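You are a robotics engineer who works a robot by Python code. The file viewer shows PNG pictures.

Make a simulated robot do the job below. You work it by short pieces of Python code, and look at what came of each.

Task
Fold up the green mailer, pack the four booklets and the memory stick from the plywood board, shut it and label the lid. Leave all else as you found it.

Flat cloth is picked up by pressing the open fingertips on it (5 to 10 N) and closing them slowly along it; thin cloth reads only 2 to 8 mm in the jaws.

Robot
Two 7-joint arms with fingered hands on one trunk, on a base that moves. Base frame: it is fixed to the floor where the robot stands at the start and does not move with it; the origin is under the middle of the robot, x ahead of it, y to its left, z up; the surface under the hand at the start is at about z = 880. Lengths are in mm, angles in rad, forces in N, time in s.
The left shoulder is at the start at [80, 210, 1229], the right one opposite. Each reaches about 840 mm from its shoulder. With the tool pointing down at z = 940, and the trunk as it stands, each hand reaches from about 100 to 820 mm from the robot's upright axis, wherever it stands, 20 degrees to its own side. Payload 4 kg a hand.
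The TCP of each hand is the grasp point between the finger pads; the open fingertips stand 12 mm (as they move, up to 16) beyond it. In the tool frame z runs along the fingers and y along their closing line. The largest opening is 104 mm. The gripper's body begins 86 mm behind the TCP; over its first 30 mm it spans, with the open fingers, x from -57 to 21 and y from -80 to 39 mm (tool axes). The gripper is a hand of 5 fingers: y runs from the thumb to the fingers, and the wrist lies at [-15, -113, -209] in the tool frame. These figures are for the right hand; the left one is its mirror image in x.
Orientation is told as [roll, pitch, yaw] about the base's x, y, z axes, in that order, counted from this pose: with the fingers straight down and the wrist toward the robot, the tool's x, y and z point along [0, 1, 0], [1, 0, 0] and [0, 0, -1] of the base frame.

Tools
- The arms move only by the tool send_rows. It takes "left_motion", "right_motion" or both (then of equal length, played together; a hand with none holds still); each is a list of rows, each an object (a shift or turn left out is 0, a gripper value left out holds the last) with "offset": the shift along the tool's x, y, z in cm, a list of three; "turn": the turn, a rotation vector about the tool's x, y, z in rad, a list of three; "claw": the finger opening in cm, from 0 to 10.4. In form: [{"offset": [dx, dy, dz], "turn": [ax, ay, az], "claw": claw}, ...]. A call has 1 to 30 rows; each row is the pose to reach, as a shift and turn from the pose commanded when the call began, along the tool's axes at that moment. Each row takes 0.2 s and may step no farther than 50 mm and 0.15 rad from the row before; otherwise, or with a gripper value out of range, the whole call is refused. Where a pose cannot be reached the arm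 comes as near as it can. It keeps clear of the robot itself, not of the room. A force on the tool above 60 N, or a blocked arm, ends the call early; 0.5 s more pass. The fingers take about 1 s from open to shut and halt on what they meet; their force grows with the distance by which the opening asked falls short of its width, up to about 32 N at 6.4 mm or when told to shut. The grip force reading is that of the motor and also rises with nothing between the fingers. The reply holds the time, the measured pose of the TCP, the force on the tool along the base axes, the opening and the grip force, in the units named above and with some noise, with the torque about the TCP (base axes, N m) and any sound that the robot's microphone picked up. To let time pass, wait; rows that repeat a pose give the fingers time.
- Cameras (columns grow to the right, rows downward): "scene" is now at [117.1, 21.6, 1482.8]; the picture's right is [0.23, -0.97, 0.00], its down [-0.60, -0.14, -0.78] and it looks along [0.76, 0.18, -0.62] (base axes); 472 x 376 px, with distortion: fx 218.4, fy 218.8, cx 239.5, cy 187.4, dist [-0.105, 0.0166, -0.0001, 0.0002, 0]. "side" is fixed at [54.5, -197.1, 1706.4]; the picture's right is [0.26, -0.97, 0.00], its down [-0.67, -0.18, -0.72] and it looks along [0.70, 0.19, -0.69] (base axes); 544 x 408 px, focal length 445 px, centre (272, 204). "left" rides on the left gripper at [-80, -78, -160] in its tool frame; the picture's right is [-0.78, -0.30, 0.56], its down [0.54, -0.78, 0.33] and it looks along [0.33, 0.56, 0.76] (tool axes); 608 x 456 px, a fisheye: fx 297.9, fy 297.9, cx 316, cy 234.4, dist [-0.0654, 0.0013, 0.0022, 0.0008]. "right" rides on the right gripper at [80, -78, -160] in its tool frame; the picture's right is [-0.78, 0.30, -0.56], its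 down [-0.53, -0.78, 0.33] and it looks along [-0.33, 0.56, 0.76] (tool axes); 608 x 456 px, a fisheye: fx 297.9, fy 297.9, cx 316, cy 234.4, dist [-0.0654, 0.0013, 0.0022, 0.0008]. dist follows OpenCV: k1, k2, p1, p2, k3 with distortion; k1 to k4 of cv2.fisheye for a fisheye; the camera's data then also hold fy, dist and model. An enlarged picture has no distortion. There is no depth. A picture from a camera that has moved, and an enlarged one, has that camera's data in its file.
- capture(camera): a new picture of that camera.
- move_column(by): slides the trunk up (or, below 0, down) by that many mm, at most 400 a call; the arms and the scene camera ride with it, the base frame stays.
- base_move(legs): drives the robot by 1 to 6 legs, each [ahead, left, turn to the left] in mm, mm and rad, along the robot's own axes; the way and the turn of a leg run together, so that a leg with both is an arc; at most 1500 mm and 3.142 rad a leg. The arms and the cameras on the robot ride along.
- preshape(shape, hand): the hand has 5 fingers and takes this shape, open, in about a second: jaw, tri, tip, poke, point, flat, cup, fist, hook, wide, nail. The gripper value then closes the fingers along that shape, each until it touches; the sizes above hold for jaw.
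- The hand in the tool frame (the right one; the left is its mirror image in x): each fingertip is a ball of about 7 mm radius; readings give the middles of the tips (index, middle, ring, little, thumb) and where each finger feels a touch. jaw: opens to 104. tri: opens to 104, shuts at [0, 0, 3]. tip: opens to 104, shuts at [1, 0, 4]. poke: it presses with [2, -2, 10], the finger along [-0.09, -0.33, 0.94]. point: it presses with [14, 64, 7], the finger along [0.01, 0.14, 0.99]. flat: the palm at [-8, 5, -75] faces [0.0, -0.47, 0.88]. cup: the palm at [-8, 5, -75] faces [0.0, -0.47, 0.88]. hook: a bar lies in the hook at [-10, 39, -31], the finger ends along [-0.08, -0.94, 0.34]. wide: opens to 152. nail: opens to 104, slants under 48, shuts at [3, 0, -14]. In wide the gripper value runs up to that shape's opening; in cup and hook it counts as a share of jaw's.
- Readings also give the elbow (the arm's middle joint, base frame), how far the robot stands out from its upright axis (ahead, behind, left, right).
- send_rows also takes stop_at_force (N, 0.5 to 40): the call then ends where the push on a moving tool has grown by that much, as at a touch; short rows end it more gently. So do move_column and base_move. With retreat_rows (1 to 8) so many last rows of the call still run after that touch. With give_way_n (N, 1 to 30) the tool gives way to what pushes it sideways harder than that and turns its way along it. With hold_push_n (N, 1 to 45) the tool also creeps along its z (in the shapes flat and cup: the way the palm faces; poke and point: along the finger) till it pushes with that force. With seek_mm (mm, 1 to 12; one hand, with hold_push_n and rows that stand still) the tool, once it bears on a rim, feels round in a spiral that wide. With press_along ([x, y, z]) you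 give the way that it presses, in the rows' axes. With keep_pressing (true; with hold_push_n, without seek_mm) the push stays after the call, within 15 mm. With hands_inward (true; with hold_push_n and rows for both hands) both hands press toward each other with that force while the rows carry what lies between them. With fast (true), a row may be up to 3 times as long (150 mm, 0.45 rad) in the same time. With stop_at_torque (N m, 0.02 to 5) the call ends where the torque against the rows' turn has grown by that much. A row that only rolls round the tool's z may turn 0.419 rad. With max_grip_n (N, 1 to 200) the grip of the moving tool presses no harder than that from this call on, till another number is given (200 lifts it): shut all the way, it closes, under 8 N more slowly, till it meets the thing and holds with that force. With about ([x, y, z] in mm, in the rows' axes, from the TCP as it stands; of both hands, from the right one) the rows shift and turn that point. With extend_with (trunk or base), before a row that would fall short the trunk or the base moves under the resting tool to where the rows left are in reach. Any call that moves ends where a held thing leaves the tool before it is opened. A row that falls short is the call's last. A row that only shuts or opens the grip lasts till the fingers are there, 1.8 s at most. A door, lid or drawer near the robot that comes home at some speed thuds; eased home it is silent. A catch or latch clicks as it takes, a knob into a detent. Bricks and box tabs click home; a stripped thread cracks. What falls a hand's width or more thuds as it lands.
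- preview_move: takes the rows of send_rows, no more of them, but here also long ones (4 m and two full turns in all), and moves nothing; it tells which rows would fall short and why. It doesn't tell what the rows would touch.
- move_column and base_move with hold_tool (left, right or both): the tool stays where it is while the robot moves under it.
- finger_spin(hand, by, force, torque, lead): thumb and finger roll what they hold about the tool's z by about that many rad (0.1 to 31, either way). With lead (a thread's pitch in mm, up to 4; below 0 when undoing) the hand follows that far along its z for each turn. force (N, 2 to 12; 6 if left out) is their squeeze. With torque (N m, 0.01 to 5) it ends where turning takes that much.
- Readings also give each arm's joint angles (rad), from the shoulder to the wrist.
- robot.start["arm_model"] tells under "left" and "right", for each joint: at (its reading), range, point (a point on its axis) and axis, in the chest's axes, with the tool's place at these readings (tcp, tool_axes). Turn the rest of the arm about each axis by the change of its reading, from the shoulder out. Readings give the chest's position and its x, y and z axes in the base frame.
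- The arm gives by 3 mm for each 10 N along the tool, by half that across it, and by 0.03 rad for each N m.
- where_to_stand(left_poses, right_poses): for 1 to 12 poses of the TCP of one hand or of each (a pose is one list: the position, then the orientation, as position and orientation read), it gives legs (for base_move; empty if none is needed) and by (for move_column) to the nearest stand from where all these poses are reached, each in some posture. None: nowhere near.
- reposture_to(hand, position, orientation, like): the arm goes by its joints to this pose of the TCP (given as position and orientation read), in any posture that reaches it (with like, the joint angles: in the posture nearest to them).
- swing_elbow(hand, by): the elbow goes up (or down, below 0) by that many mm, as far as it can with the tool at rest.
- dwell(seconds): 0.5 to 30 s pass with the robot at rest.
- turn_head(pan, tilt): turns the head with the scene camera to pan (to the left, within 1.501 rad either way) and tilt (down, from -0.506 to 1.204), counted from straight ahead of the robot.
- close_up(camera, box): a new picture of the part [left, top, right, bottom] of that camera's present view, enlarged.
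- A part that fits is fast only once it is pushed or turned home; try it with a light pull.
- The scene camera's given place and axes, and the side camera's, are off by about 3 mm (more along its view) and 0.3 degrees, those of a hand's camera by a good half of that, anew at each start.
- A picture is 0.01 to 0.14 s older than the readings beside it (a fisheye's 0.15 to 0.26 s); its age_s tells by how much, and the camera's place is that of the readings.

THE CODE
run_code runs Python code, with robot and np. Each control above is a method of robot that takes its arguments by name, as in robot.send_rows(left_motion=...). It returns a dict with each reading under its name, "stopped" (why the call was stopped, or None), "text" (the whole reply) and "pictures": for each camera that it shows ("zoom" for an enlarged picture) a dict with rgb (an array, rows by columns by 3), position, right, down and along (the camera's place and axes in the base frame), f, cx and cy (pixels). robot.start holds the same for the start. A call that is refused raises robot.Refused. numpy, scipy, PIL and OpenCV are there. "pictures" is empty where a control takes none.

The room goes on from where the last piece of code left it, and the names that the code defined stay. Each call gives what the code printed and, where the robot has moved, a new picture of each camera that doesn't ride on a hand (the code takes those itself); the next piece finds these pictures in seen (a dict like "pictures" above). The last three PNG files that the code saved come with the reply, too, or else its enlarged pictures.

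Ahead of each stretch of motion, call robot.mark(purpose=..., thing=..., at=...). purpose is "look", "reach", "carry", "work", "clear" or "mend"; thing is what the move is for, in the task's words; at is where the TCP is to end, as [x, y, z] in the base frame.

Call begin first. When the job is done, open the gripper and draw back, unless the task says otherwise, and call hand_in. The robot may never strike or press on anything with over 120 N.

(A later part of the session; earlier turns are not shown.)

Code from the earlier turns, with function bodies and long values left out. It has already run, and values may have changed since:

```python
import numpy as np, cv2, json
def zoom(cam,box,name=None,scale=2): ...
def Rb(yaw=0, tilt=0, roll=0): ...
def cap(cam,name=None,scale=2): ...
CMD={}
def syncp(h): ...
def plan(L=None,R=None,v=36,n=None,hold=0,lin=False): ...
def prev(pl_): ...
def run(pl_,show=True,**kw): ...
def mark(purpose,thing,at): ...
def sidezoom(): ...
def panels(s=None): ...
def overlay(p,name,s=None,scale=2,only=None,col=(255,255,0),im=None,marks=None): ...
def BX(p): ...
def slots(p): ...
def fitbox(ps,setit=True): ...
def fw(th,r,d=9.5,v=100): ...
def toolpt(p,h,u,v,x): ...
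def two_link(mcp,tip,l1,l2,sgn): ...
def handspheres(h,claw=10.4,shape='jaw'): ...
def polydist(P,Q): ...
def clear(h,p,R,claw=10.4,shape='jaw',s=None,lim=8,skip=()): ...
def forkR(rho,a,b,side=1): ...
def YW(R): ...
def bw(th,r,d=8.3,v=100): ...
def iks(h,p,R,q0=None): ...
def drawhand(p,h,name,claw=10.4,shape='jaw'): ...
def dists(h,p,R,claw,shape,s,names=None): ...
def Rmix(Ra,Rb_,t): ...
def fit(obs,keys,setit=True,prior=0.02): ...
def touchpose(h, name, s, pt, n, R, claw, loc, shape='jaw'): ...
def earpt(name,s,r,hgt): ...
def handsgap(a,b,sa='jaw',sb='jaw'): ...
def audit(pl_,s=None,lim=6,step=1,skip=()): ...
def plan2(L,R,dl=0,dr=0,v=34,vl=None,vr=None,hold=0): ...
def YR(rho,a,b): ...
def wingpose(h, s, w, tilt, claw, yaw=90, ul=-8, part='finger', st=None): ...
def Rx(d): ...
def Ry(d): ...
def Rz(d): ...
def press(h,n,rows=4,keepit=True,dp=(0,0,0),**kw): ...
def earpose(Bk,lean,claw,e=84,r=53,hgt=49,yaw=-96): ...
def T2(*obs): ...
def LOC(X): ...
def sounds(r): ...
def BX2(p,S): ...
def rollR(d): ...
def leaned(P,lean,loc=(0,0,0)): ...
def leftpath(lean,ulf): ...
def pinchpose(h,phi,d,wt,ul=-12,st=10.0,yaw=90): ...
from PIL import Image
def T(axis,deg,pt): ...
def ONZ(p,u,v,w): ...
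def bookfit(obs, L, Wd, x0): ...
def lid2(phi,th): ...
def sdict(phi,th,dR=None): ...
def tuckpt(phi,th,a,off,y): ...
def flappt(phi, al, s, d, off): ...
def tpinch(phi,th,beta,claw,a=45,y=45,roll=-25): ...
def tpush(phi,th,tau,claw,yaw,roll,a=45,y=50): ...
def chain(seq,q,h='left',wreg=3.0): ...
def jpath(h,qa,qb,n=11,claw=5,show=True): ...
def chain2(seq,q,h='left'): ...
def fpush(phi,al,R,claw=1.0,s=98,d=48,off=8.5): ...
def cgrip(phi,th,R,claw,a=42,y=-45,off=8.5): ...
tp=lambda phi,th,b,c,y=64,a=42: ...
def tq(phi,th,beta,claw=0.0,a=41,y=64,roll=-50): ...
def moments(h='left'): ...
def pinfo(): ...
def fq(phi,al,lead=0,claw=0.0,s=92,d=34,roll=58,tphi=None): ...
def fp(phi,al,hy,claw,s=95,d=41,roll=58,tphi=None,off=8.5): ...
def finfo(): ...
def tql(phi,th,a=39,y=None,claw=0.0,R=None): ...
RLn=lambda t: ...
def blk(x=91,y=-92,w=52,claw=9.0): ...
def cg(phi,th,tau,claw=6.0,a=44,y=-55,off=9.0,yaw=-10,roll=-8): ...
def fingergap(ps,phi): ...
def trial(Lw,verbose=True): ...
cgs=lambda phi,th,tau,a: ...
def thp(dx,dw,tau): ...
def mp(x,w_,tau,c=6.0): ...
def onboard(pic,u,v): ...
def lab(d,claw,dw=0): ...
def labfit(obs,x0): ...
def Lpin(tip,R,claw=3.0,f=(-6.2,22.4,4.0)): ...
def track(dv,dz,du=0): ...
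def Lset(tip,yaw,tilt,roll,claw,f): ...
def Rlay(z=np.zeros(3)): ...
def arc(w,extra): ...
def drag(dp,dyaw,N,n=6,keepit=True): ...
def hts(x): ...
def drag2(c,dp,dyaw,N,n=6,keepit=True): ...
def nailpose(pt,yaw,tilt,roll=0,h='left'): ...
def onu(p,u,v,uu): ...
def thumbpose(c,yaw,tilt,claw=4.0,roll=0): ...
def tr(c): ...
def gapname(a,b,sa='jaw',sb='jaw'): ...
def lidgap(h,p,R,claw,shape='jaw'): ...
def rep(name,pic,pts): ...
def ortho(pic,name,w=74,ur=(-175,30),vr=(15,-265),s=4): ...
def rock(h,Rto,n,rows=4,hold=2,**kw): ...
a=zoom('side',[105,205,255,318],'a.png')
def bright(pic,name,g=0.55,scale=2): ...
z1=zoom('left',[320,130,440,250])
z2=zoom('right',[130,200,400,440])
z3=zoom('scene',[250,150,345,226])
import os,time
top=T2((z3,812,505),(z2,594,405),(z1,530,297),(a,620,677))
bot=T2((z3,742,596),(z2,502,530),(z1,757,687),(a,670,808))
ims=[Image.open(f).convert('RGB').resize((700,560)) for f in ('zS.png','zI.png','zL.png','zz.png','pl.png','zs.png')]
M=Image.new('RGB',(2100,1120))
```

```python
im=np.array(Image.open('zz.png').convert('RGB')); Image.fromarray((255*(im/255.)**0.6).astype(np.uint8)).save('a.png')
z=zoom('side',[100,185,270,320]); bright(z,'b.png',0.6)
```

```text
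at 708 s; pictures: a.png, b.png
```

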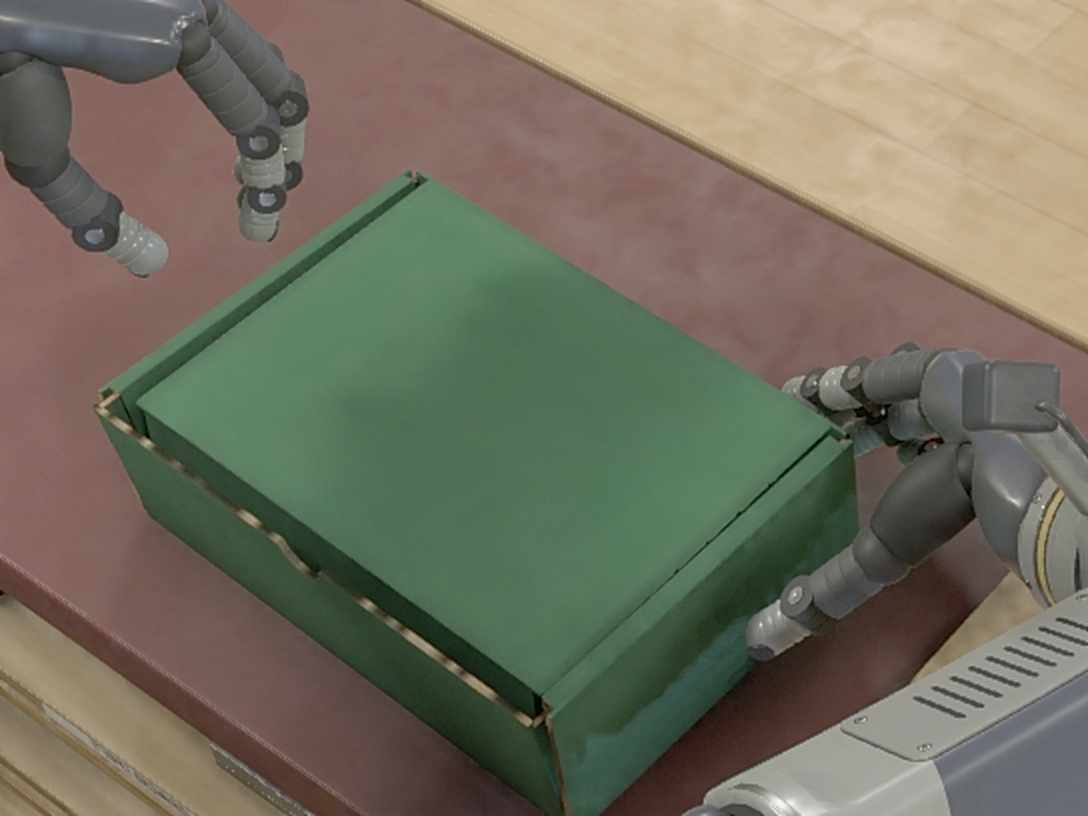

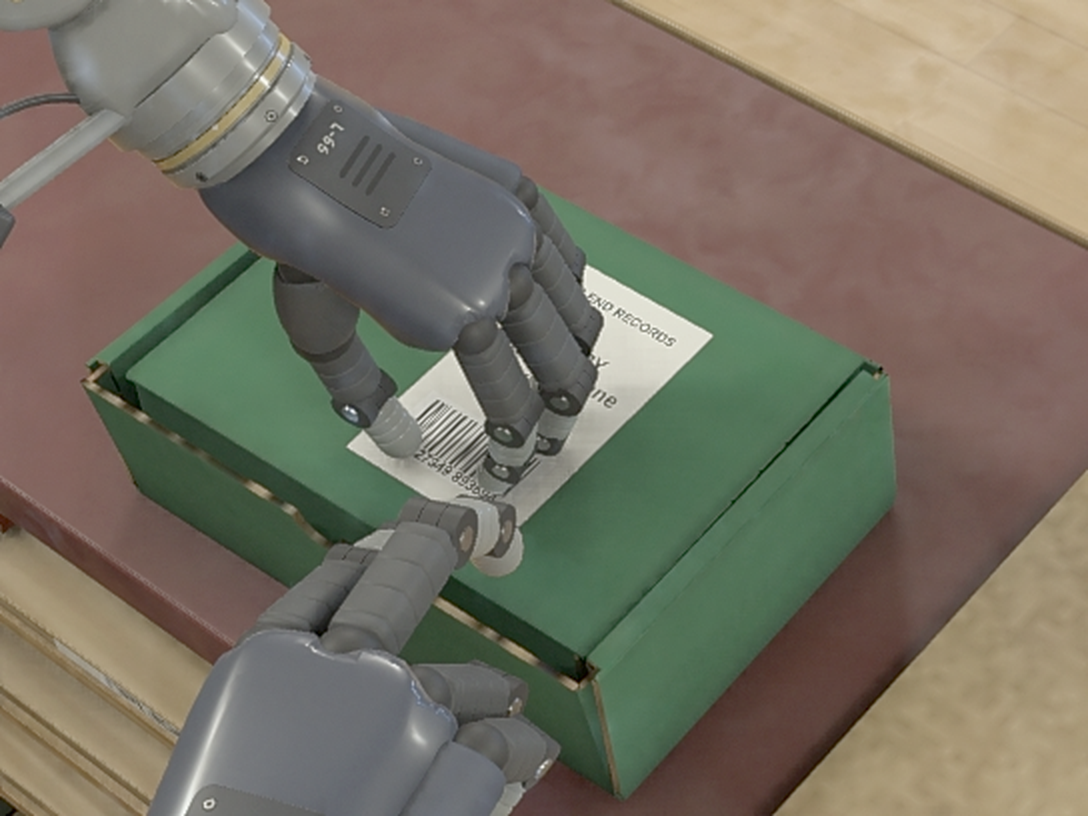

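```python
syncp('left'); p0=CMD['left'][0]; print(p0)
R2=Rb(-66,4,0)
pl_=plan(L=[(np.array([p0[0],p0[1],93]),Rb(-70,1.7,0),2.5),(np.array([-70,-145,104]),Rb(-68,3,0),2.5),(np.array([-28,-143,100]),R2,2.5),(np.array([-20,-143,88]),R2,2.5)],v=22)
print([np.round(x[0]).tolist() for x in pl_['left']])
if prev(pl_):
    mark('work','label',np.array([-20,-143,87.]))
    r=run(pl_,show=False)
    r=press('left',12,rows=7,keepit=False)
a=zoom('side',[105,205,255,318],'a.png')
c=zoom('left',[310,210,520,400],'c.png')
b=zoom('right',[160,200,290,300],'b.png')
```

```text
[-111.07 -145.94   76.24]
[[-111.0, -146.0, 87.0], [-106.0, -146.0, 98.0], [-83.0, -145.0, 103.0], [-61.0, -145.0, 104.0], [-40.0, -143.0, 102.0], [-25.0, -143.0, 97.0], [-20.0, -143.0, 88.0]]
preview: every row is in reach
t=711.6 stopped=None
 L p=[ -20.52 -146.06   89.3 ] rpy=[  0.    -3.72 -66.09] F=[-1.97  1.49 10.1 ] w=22.6 g=0.0 q=[-0.76, 0.98, 0.57, 0.89, 0.05, -1.28, -0.87] elb=[-339.   60.  216.]
 R p=[-251.04 -301.17  199.3 ] rpy=[ -0.06 -39.88  20.14] F=[ 0.16 -0.69 -0.5 ] w=95.3 g=0.2 q=[-0.46, -0.92, 1.29, 2.21, 1.98, -0.87, -1.11] elb=[-725. -281.  222.]
  * left_mean force: [-1.01, 1.78, 10.99]
  * left_touch: [None, None, None, None, [-4.6, -24.6, 12.0]]
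  * right_mean force: [0.0, 0.3, 0.12]
  * left joints allow a turn about the tool's z of: [0.698, -1.92]
  * stops so far: 1
at 712 s; pictures: scene, side, a.png, c.png, b.png
```

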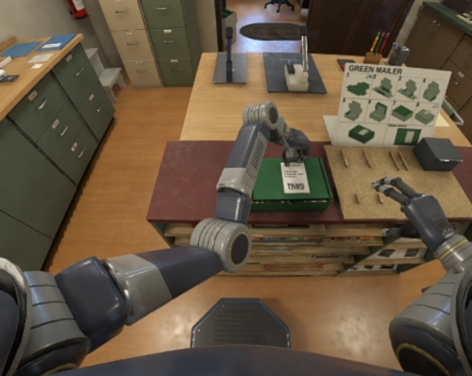

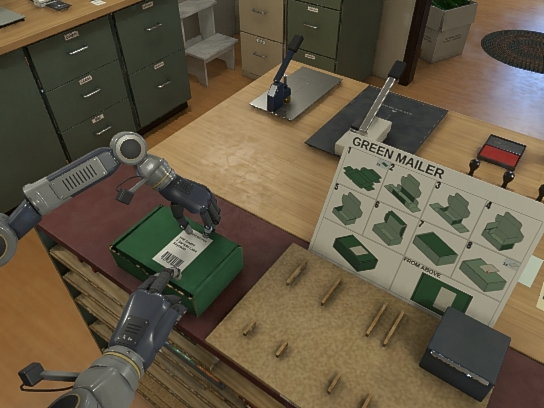

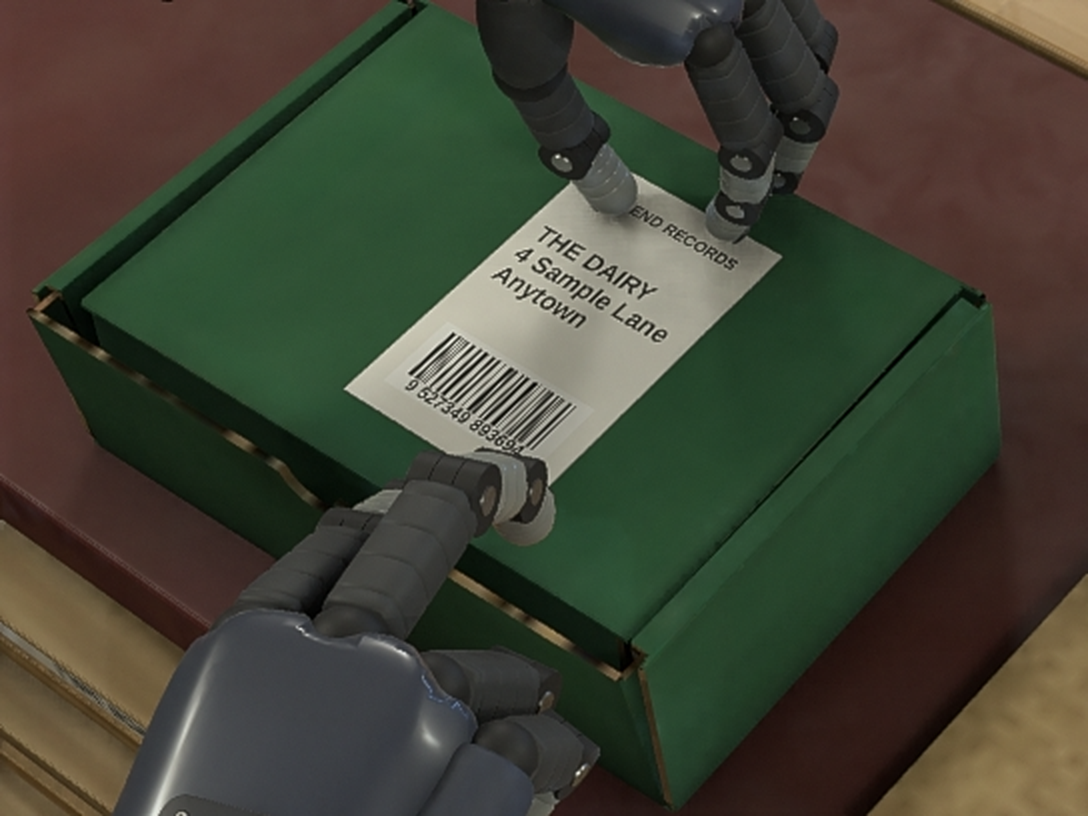

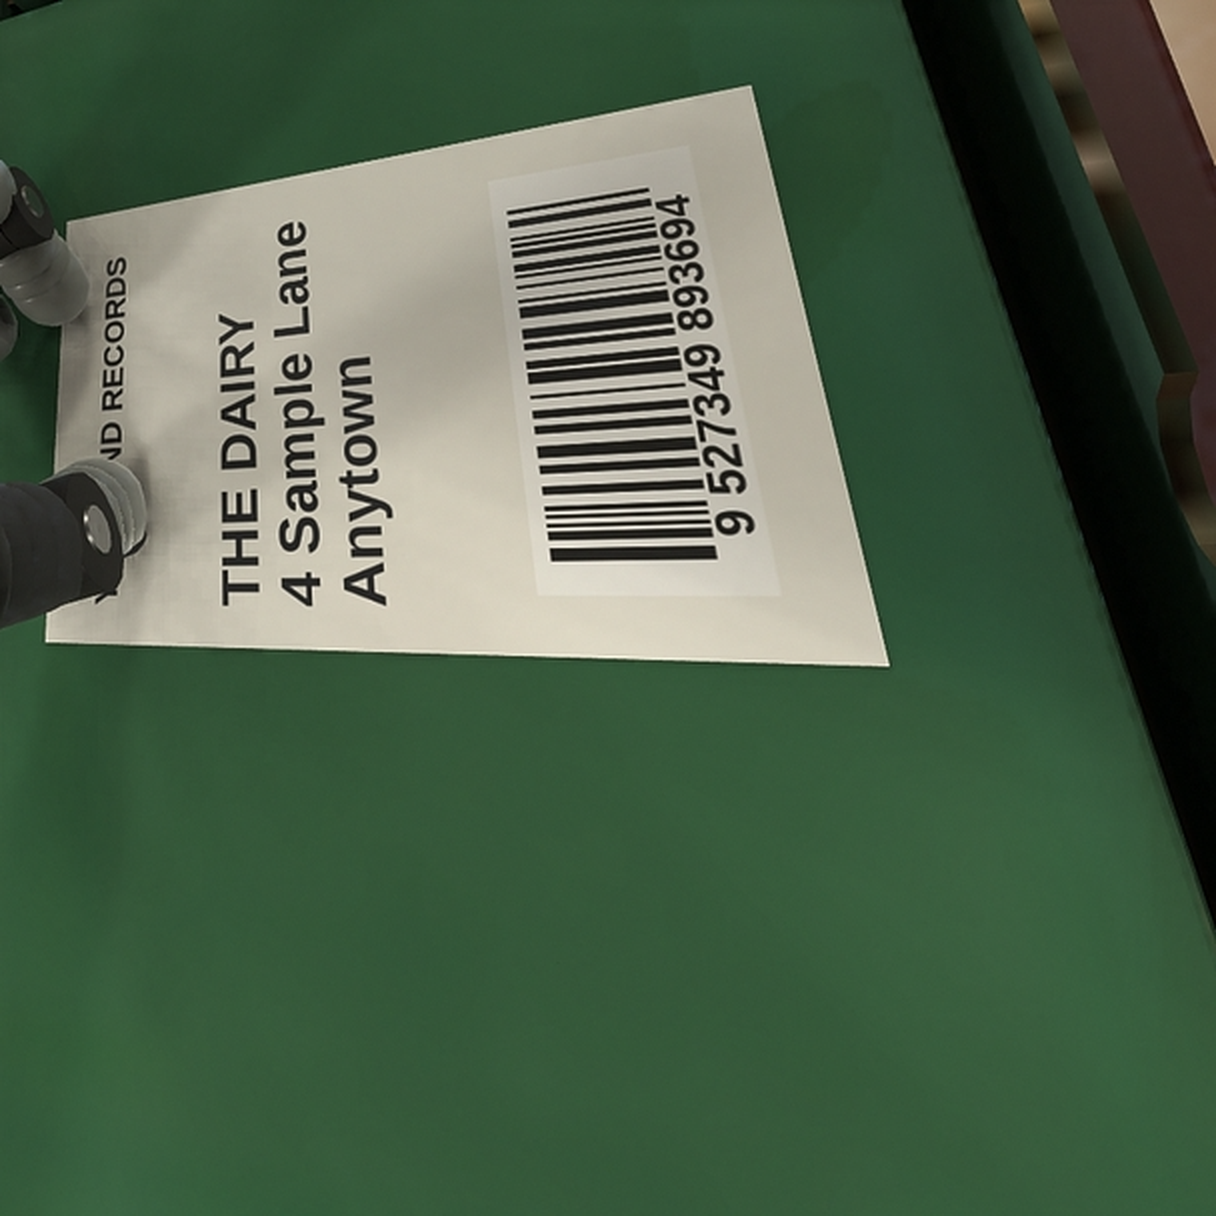

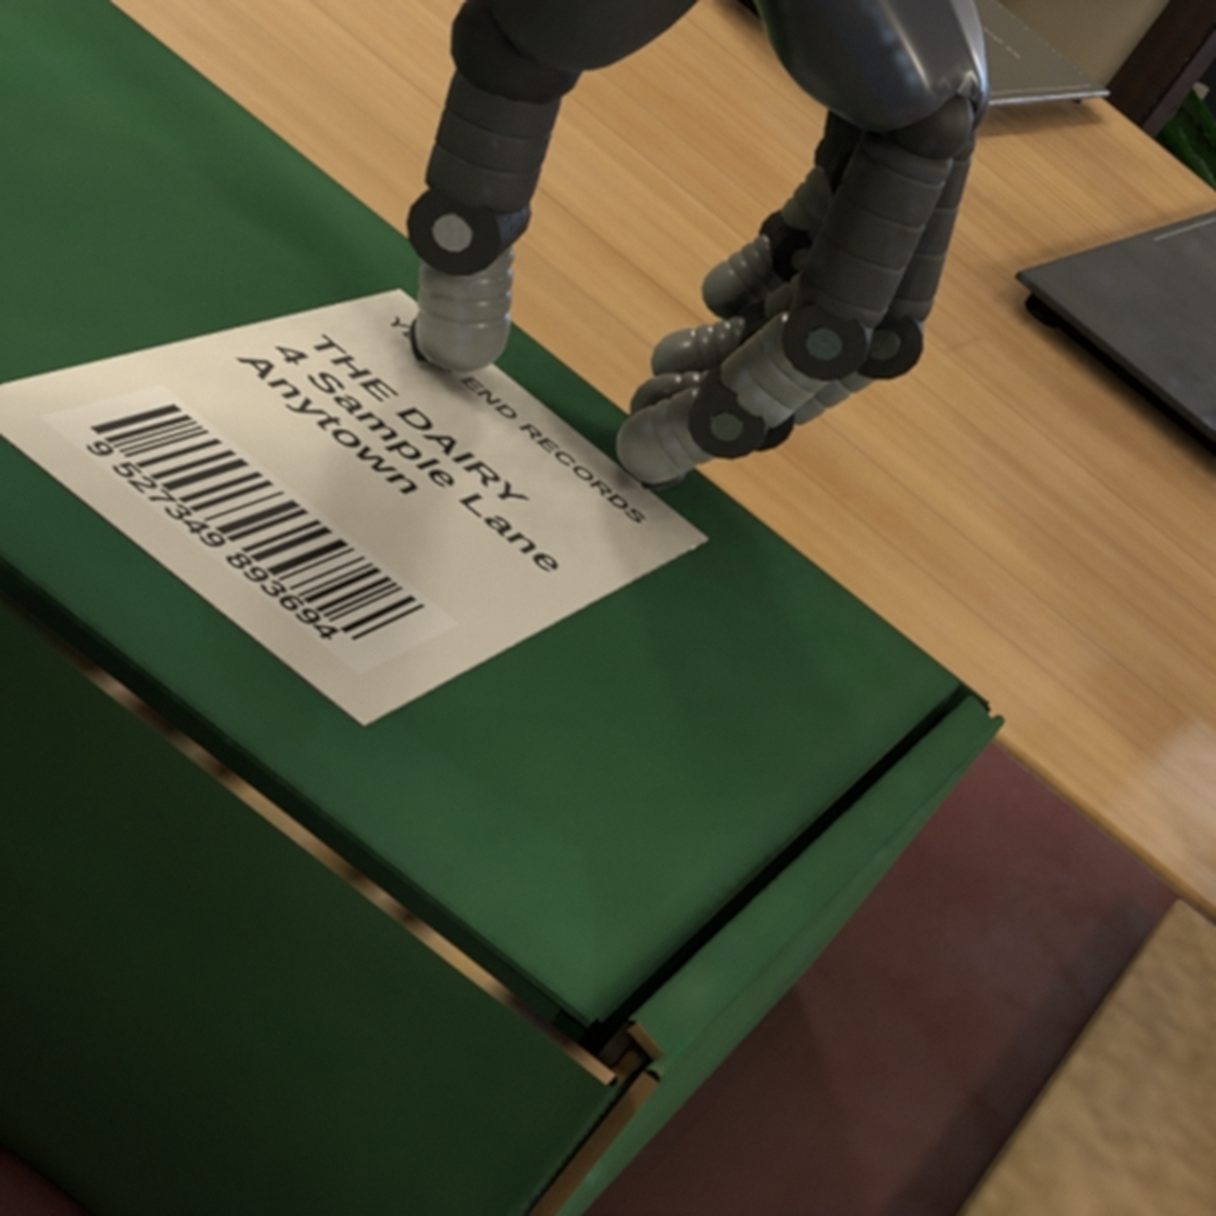

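```python
syncp('left'); p0=CMD['left'][0]
tgt=np.array([-120,130,230.])
pl_=plan(L=[(np.array([p0[0],p0[1]+2,110]),Rb(-65,4,0),3.0),(np.array([-55,-40,185.]),Rb(-48,10,0),9.0),(tgt,Rb(-30,18,0),10.0)],v=36,hold=1)
print([np.round(x[0]).tolist() for x in pl_['left']])
if prev(pl_):
    mark('clear','label',tgt)
    r=run(pl_)
a=zoom('side',[100,195,260,320],'a.png')
b=zoom('scene',[235,140,350,230],'b.png')
c=cap('left','c.png')
```

```text
[[-19.0, -143.0, 94.0], [-20.0, -140.0, 115.0], [-25.0, -124.0, 138.0], [-35.0, -94.0, 160.0], [-48.0, -59.0, 177.0], [-59.0, -29.0, 190.0], [-70.0, 1.0, 201.0], [-82.0, 32.0, 212.0], [-94.0, 64.0, 221.0], [-107.0, 96.0, 227.0], [-115.0, 118.0, 229.0], [-120.0, 130.0, 230.0], [-120.0, 130.0, 230.0]]
preview: every row is in reach
t=714.4 stopped=None
 L p=[-121.64  127.69  230.8 ] rpy=[ -0.06 -17.88 -30.17] F=[-0.02 -0.22  0.2 ] w=95.4 g=0.1 q=[-0.74, 0.66, 0.84, 2.18, 0.11, -1.86, -0.65] elb=[-384.  105.  149.]
 R p=[-250.38 -298.99  199.7 ] rpy=[ -0.11 -39.76  19.91] F=[-0.73 -0.06  0.5 ] w=95.3 g=0.0 q=[-0.47, -0.92, 1.29, 2.22, 1.98, -0.87, -1.11] elb=[-726. -280.  217.]
  * left joints allow a turn about the tool's z of: [3.665, -3.491]
  * stops so far: 1
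at 714 s; pictures: scene, side, a.png, b.png, c.png
```

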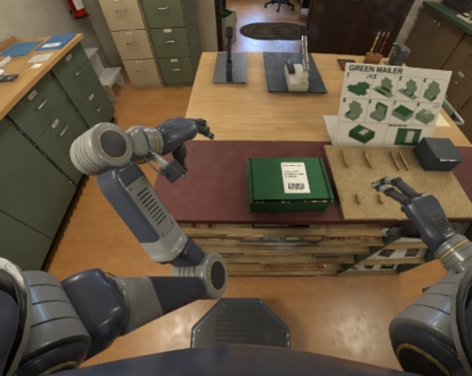

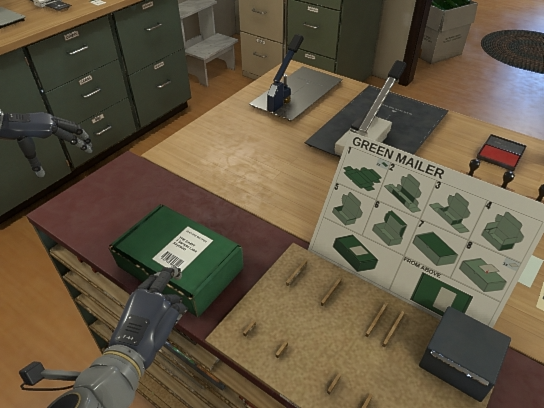

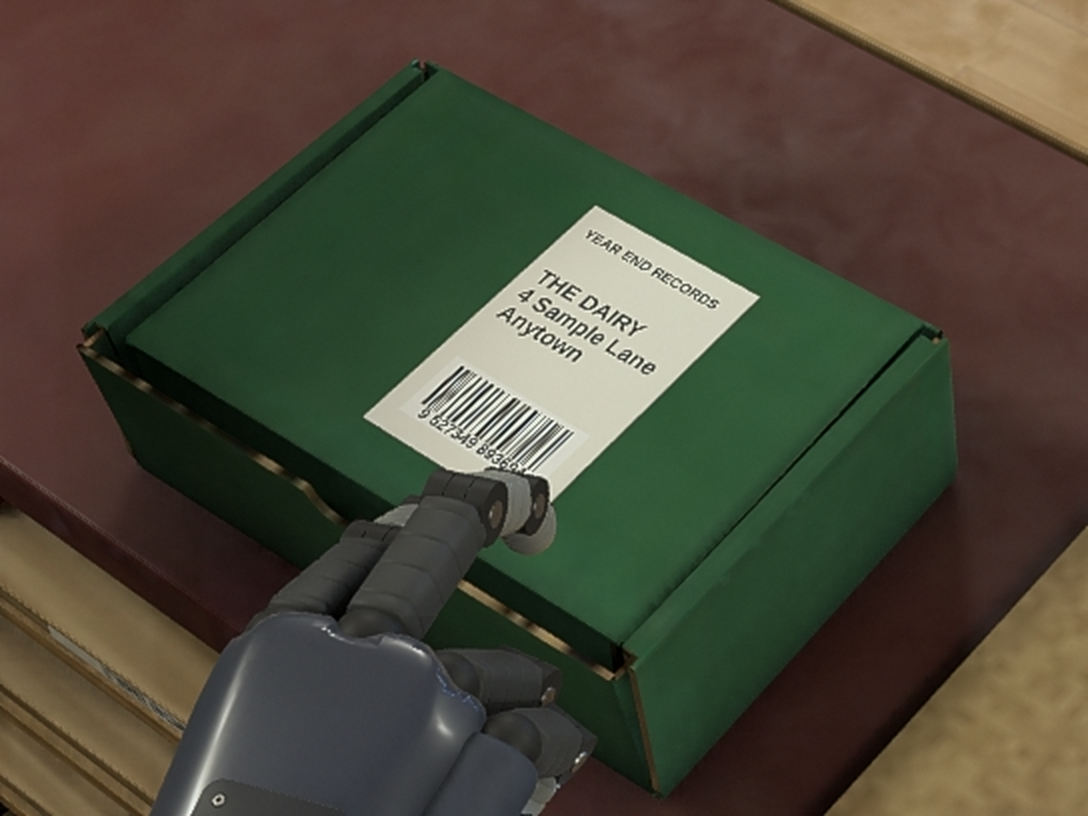

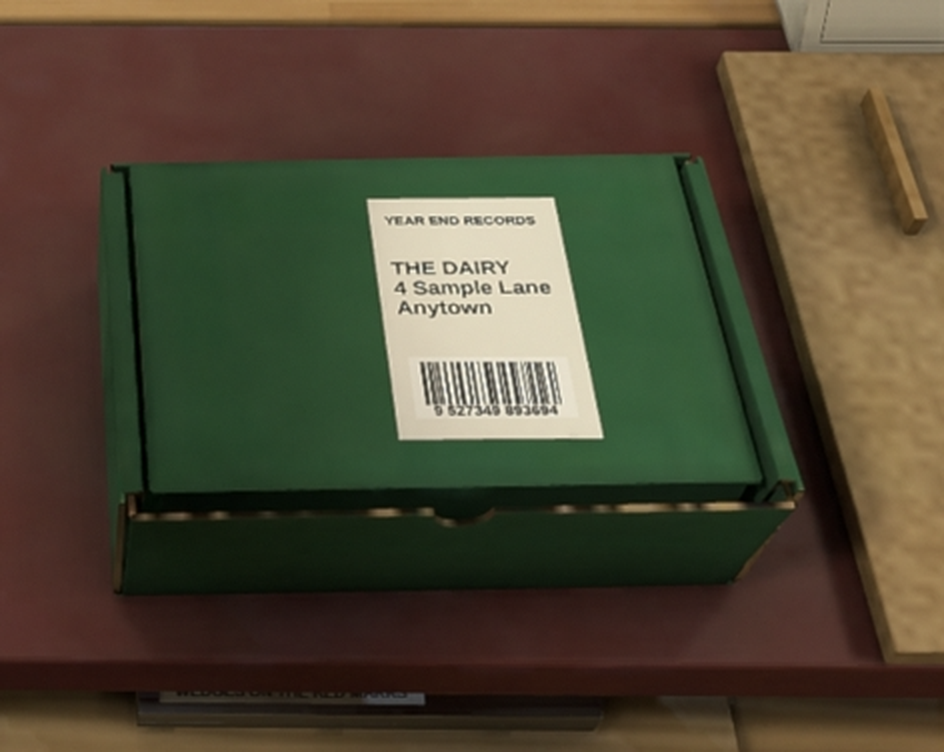

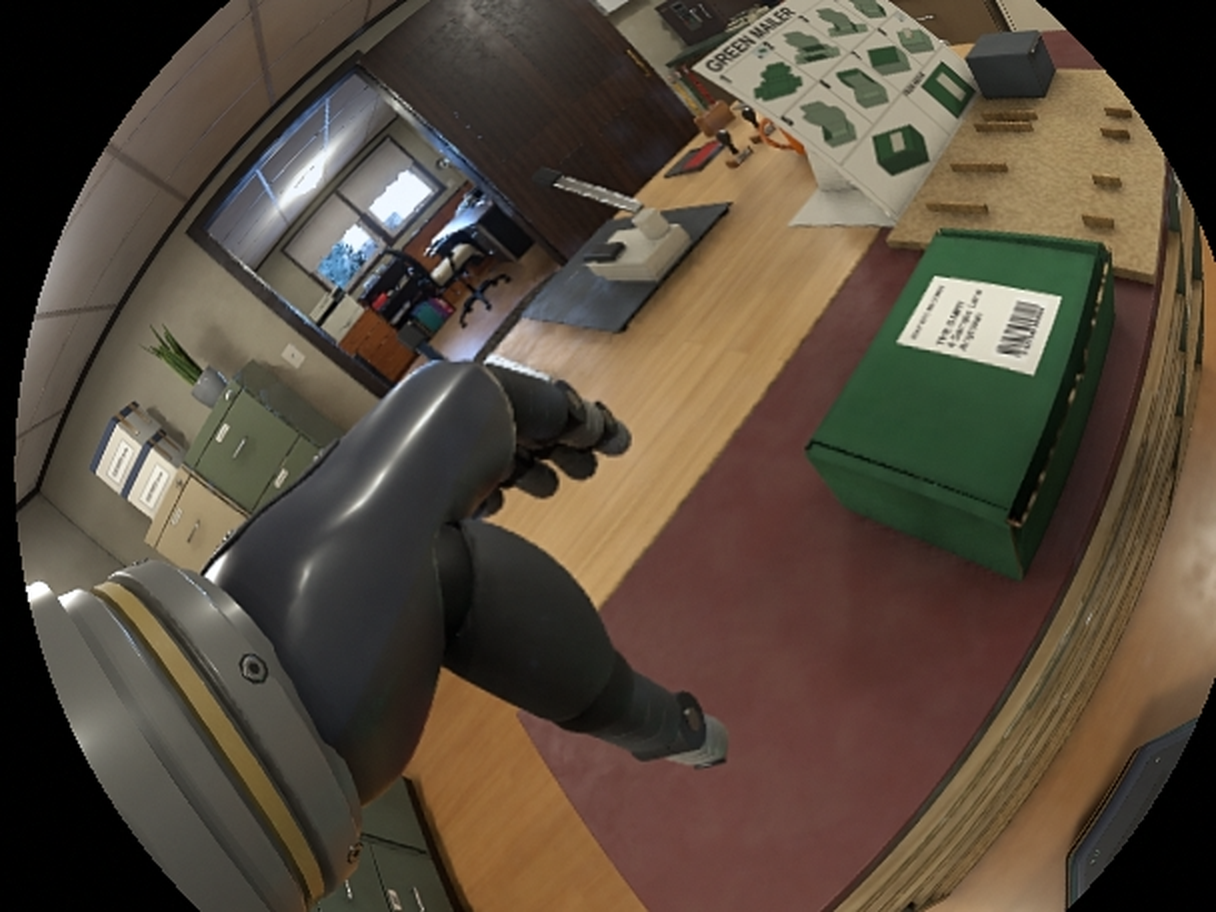

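```python
import cv2
lid=np.float32([(131,164),(675,153),(762,483),(150,491)])
lab=np.float32([(366,198),(554,197),(604,438),(399,439)])
H=cv2.getPerspectiveTransform(lid,np.float32([(-111.5,77),(111.5,77),(111.5,-77),(-111.5,-77)]))
q=cv2.perspectiveTransform(lab[None],H)[0]; print(np.round(q,1),'centre',np.round(q.mean(0),1),'yaw',np.round(np.degrees(np.arctan2(*( (q[1]+q[2])-(q[0]+q[3]) )[::-1])),1))
r=robot.dwell(seconds=3); print([l for l in r['text'].split('\n') if 'sound' in l.lower()])
a2=zoom('side',[100,195,260,320])
dd=np.abs(cv2.GaussianBlur(a2['rgb'].astype(np.float32),(5,5),0)-cv2.GaussianBlur(a['rgb'].astype(np.float32),(5,5),0)).max(2); print('change over box',dd[20:230].max(), np.percentile(dd[20:230],99.9))
s0=robot.start['pictures']['side']['rgb']; s1=cap('side')['rgb']
Image.fromarray(np.hstack([s0,s1]).astype(np.uint8)).resize((1632,612),Image.LANCZOS).save('a.png')
bright(a2,'b.png',0.7)
```

```text
[[-16.8  56.9]
 [ 58.7  55.6]
 [ 58.1 -57.2]
 [-17.5 -56.3]] centre [20.6 -0.3] yaw -0.8
[]
change over box 2.7734375 1.921875
at 717 s; pictures: scene, side, a.png, b.png
```

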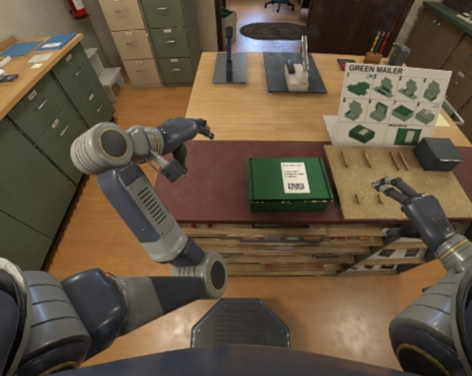

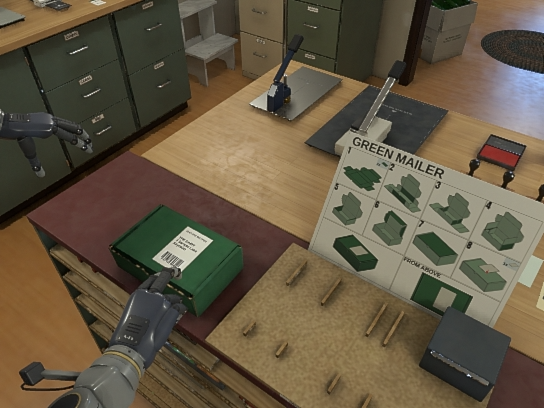

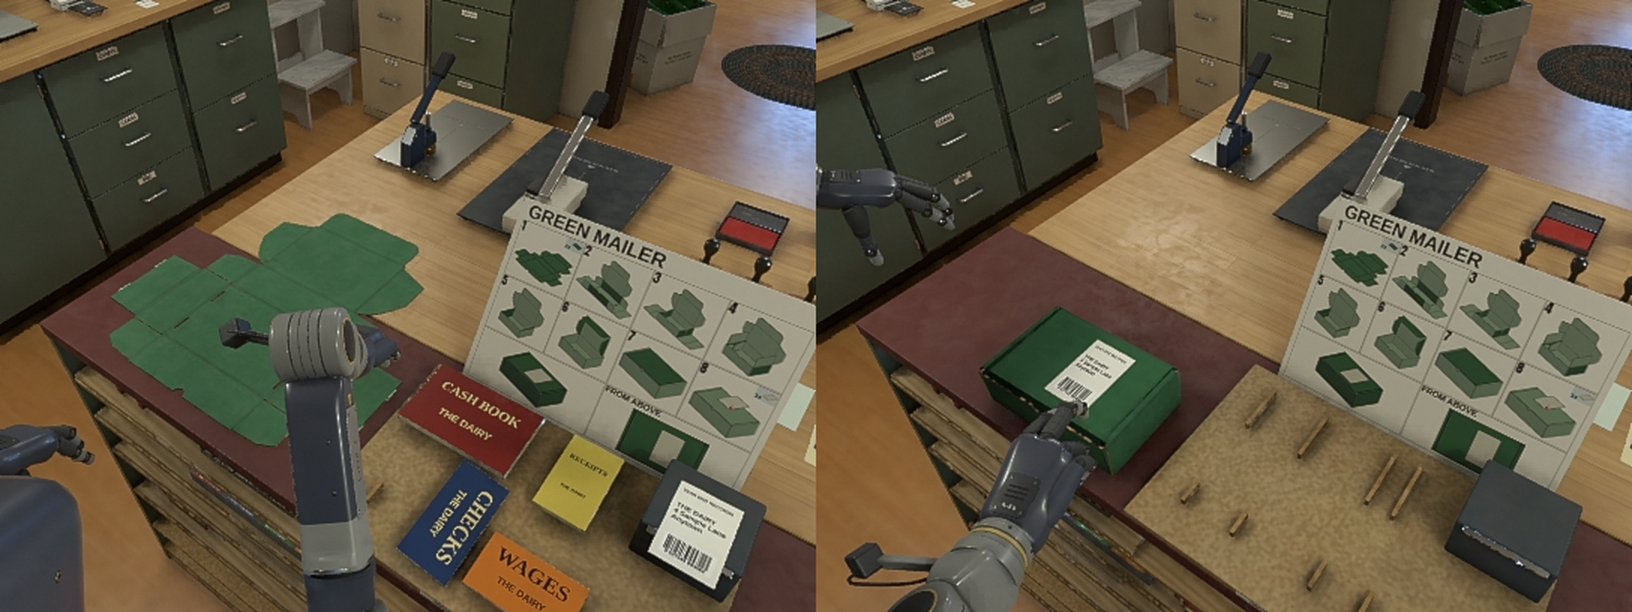

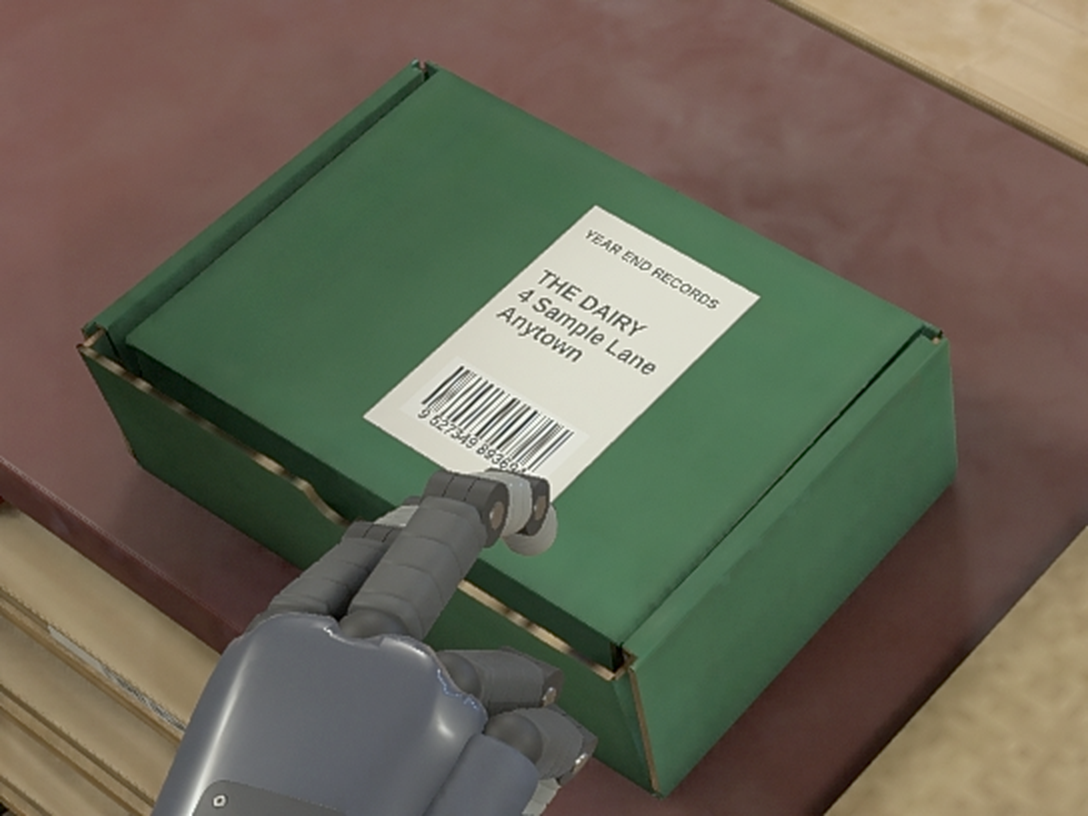

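Request:
hand_in()

```text
Handed in.
```

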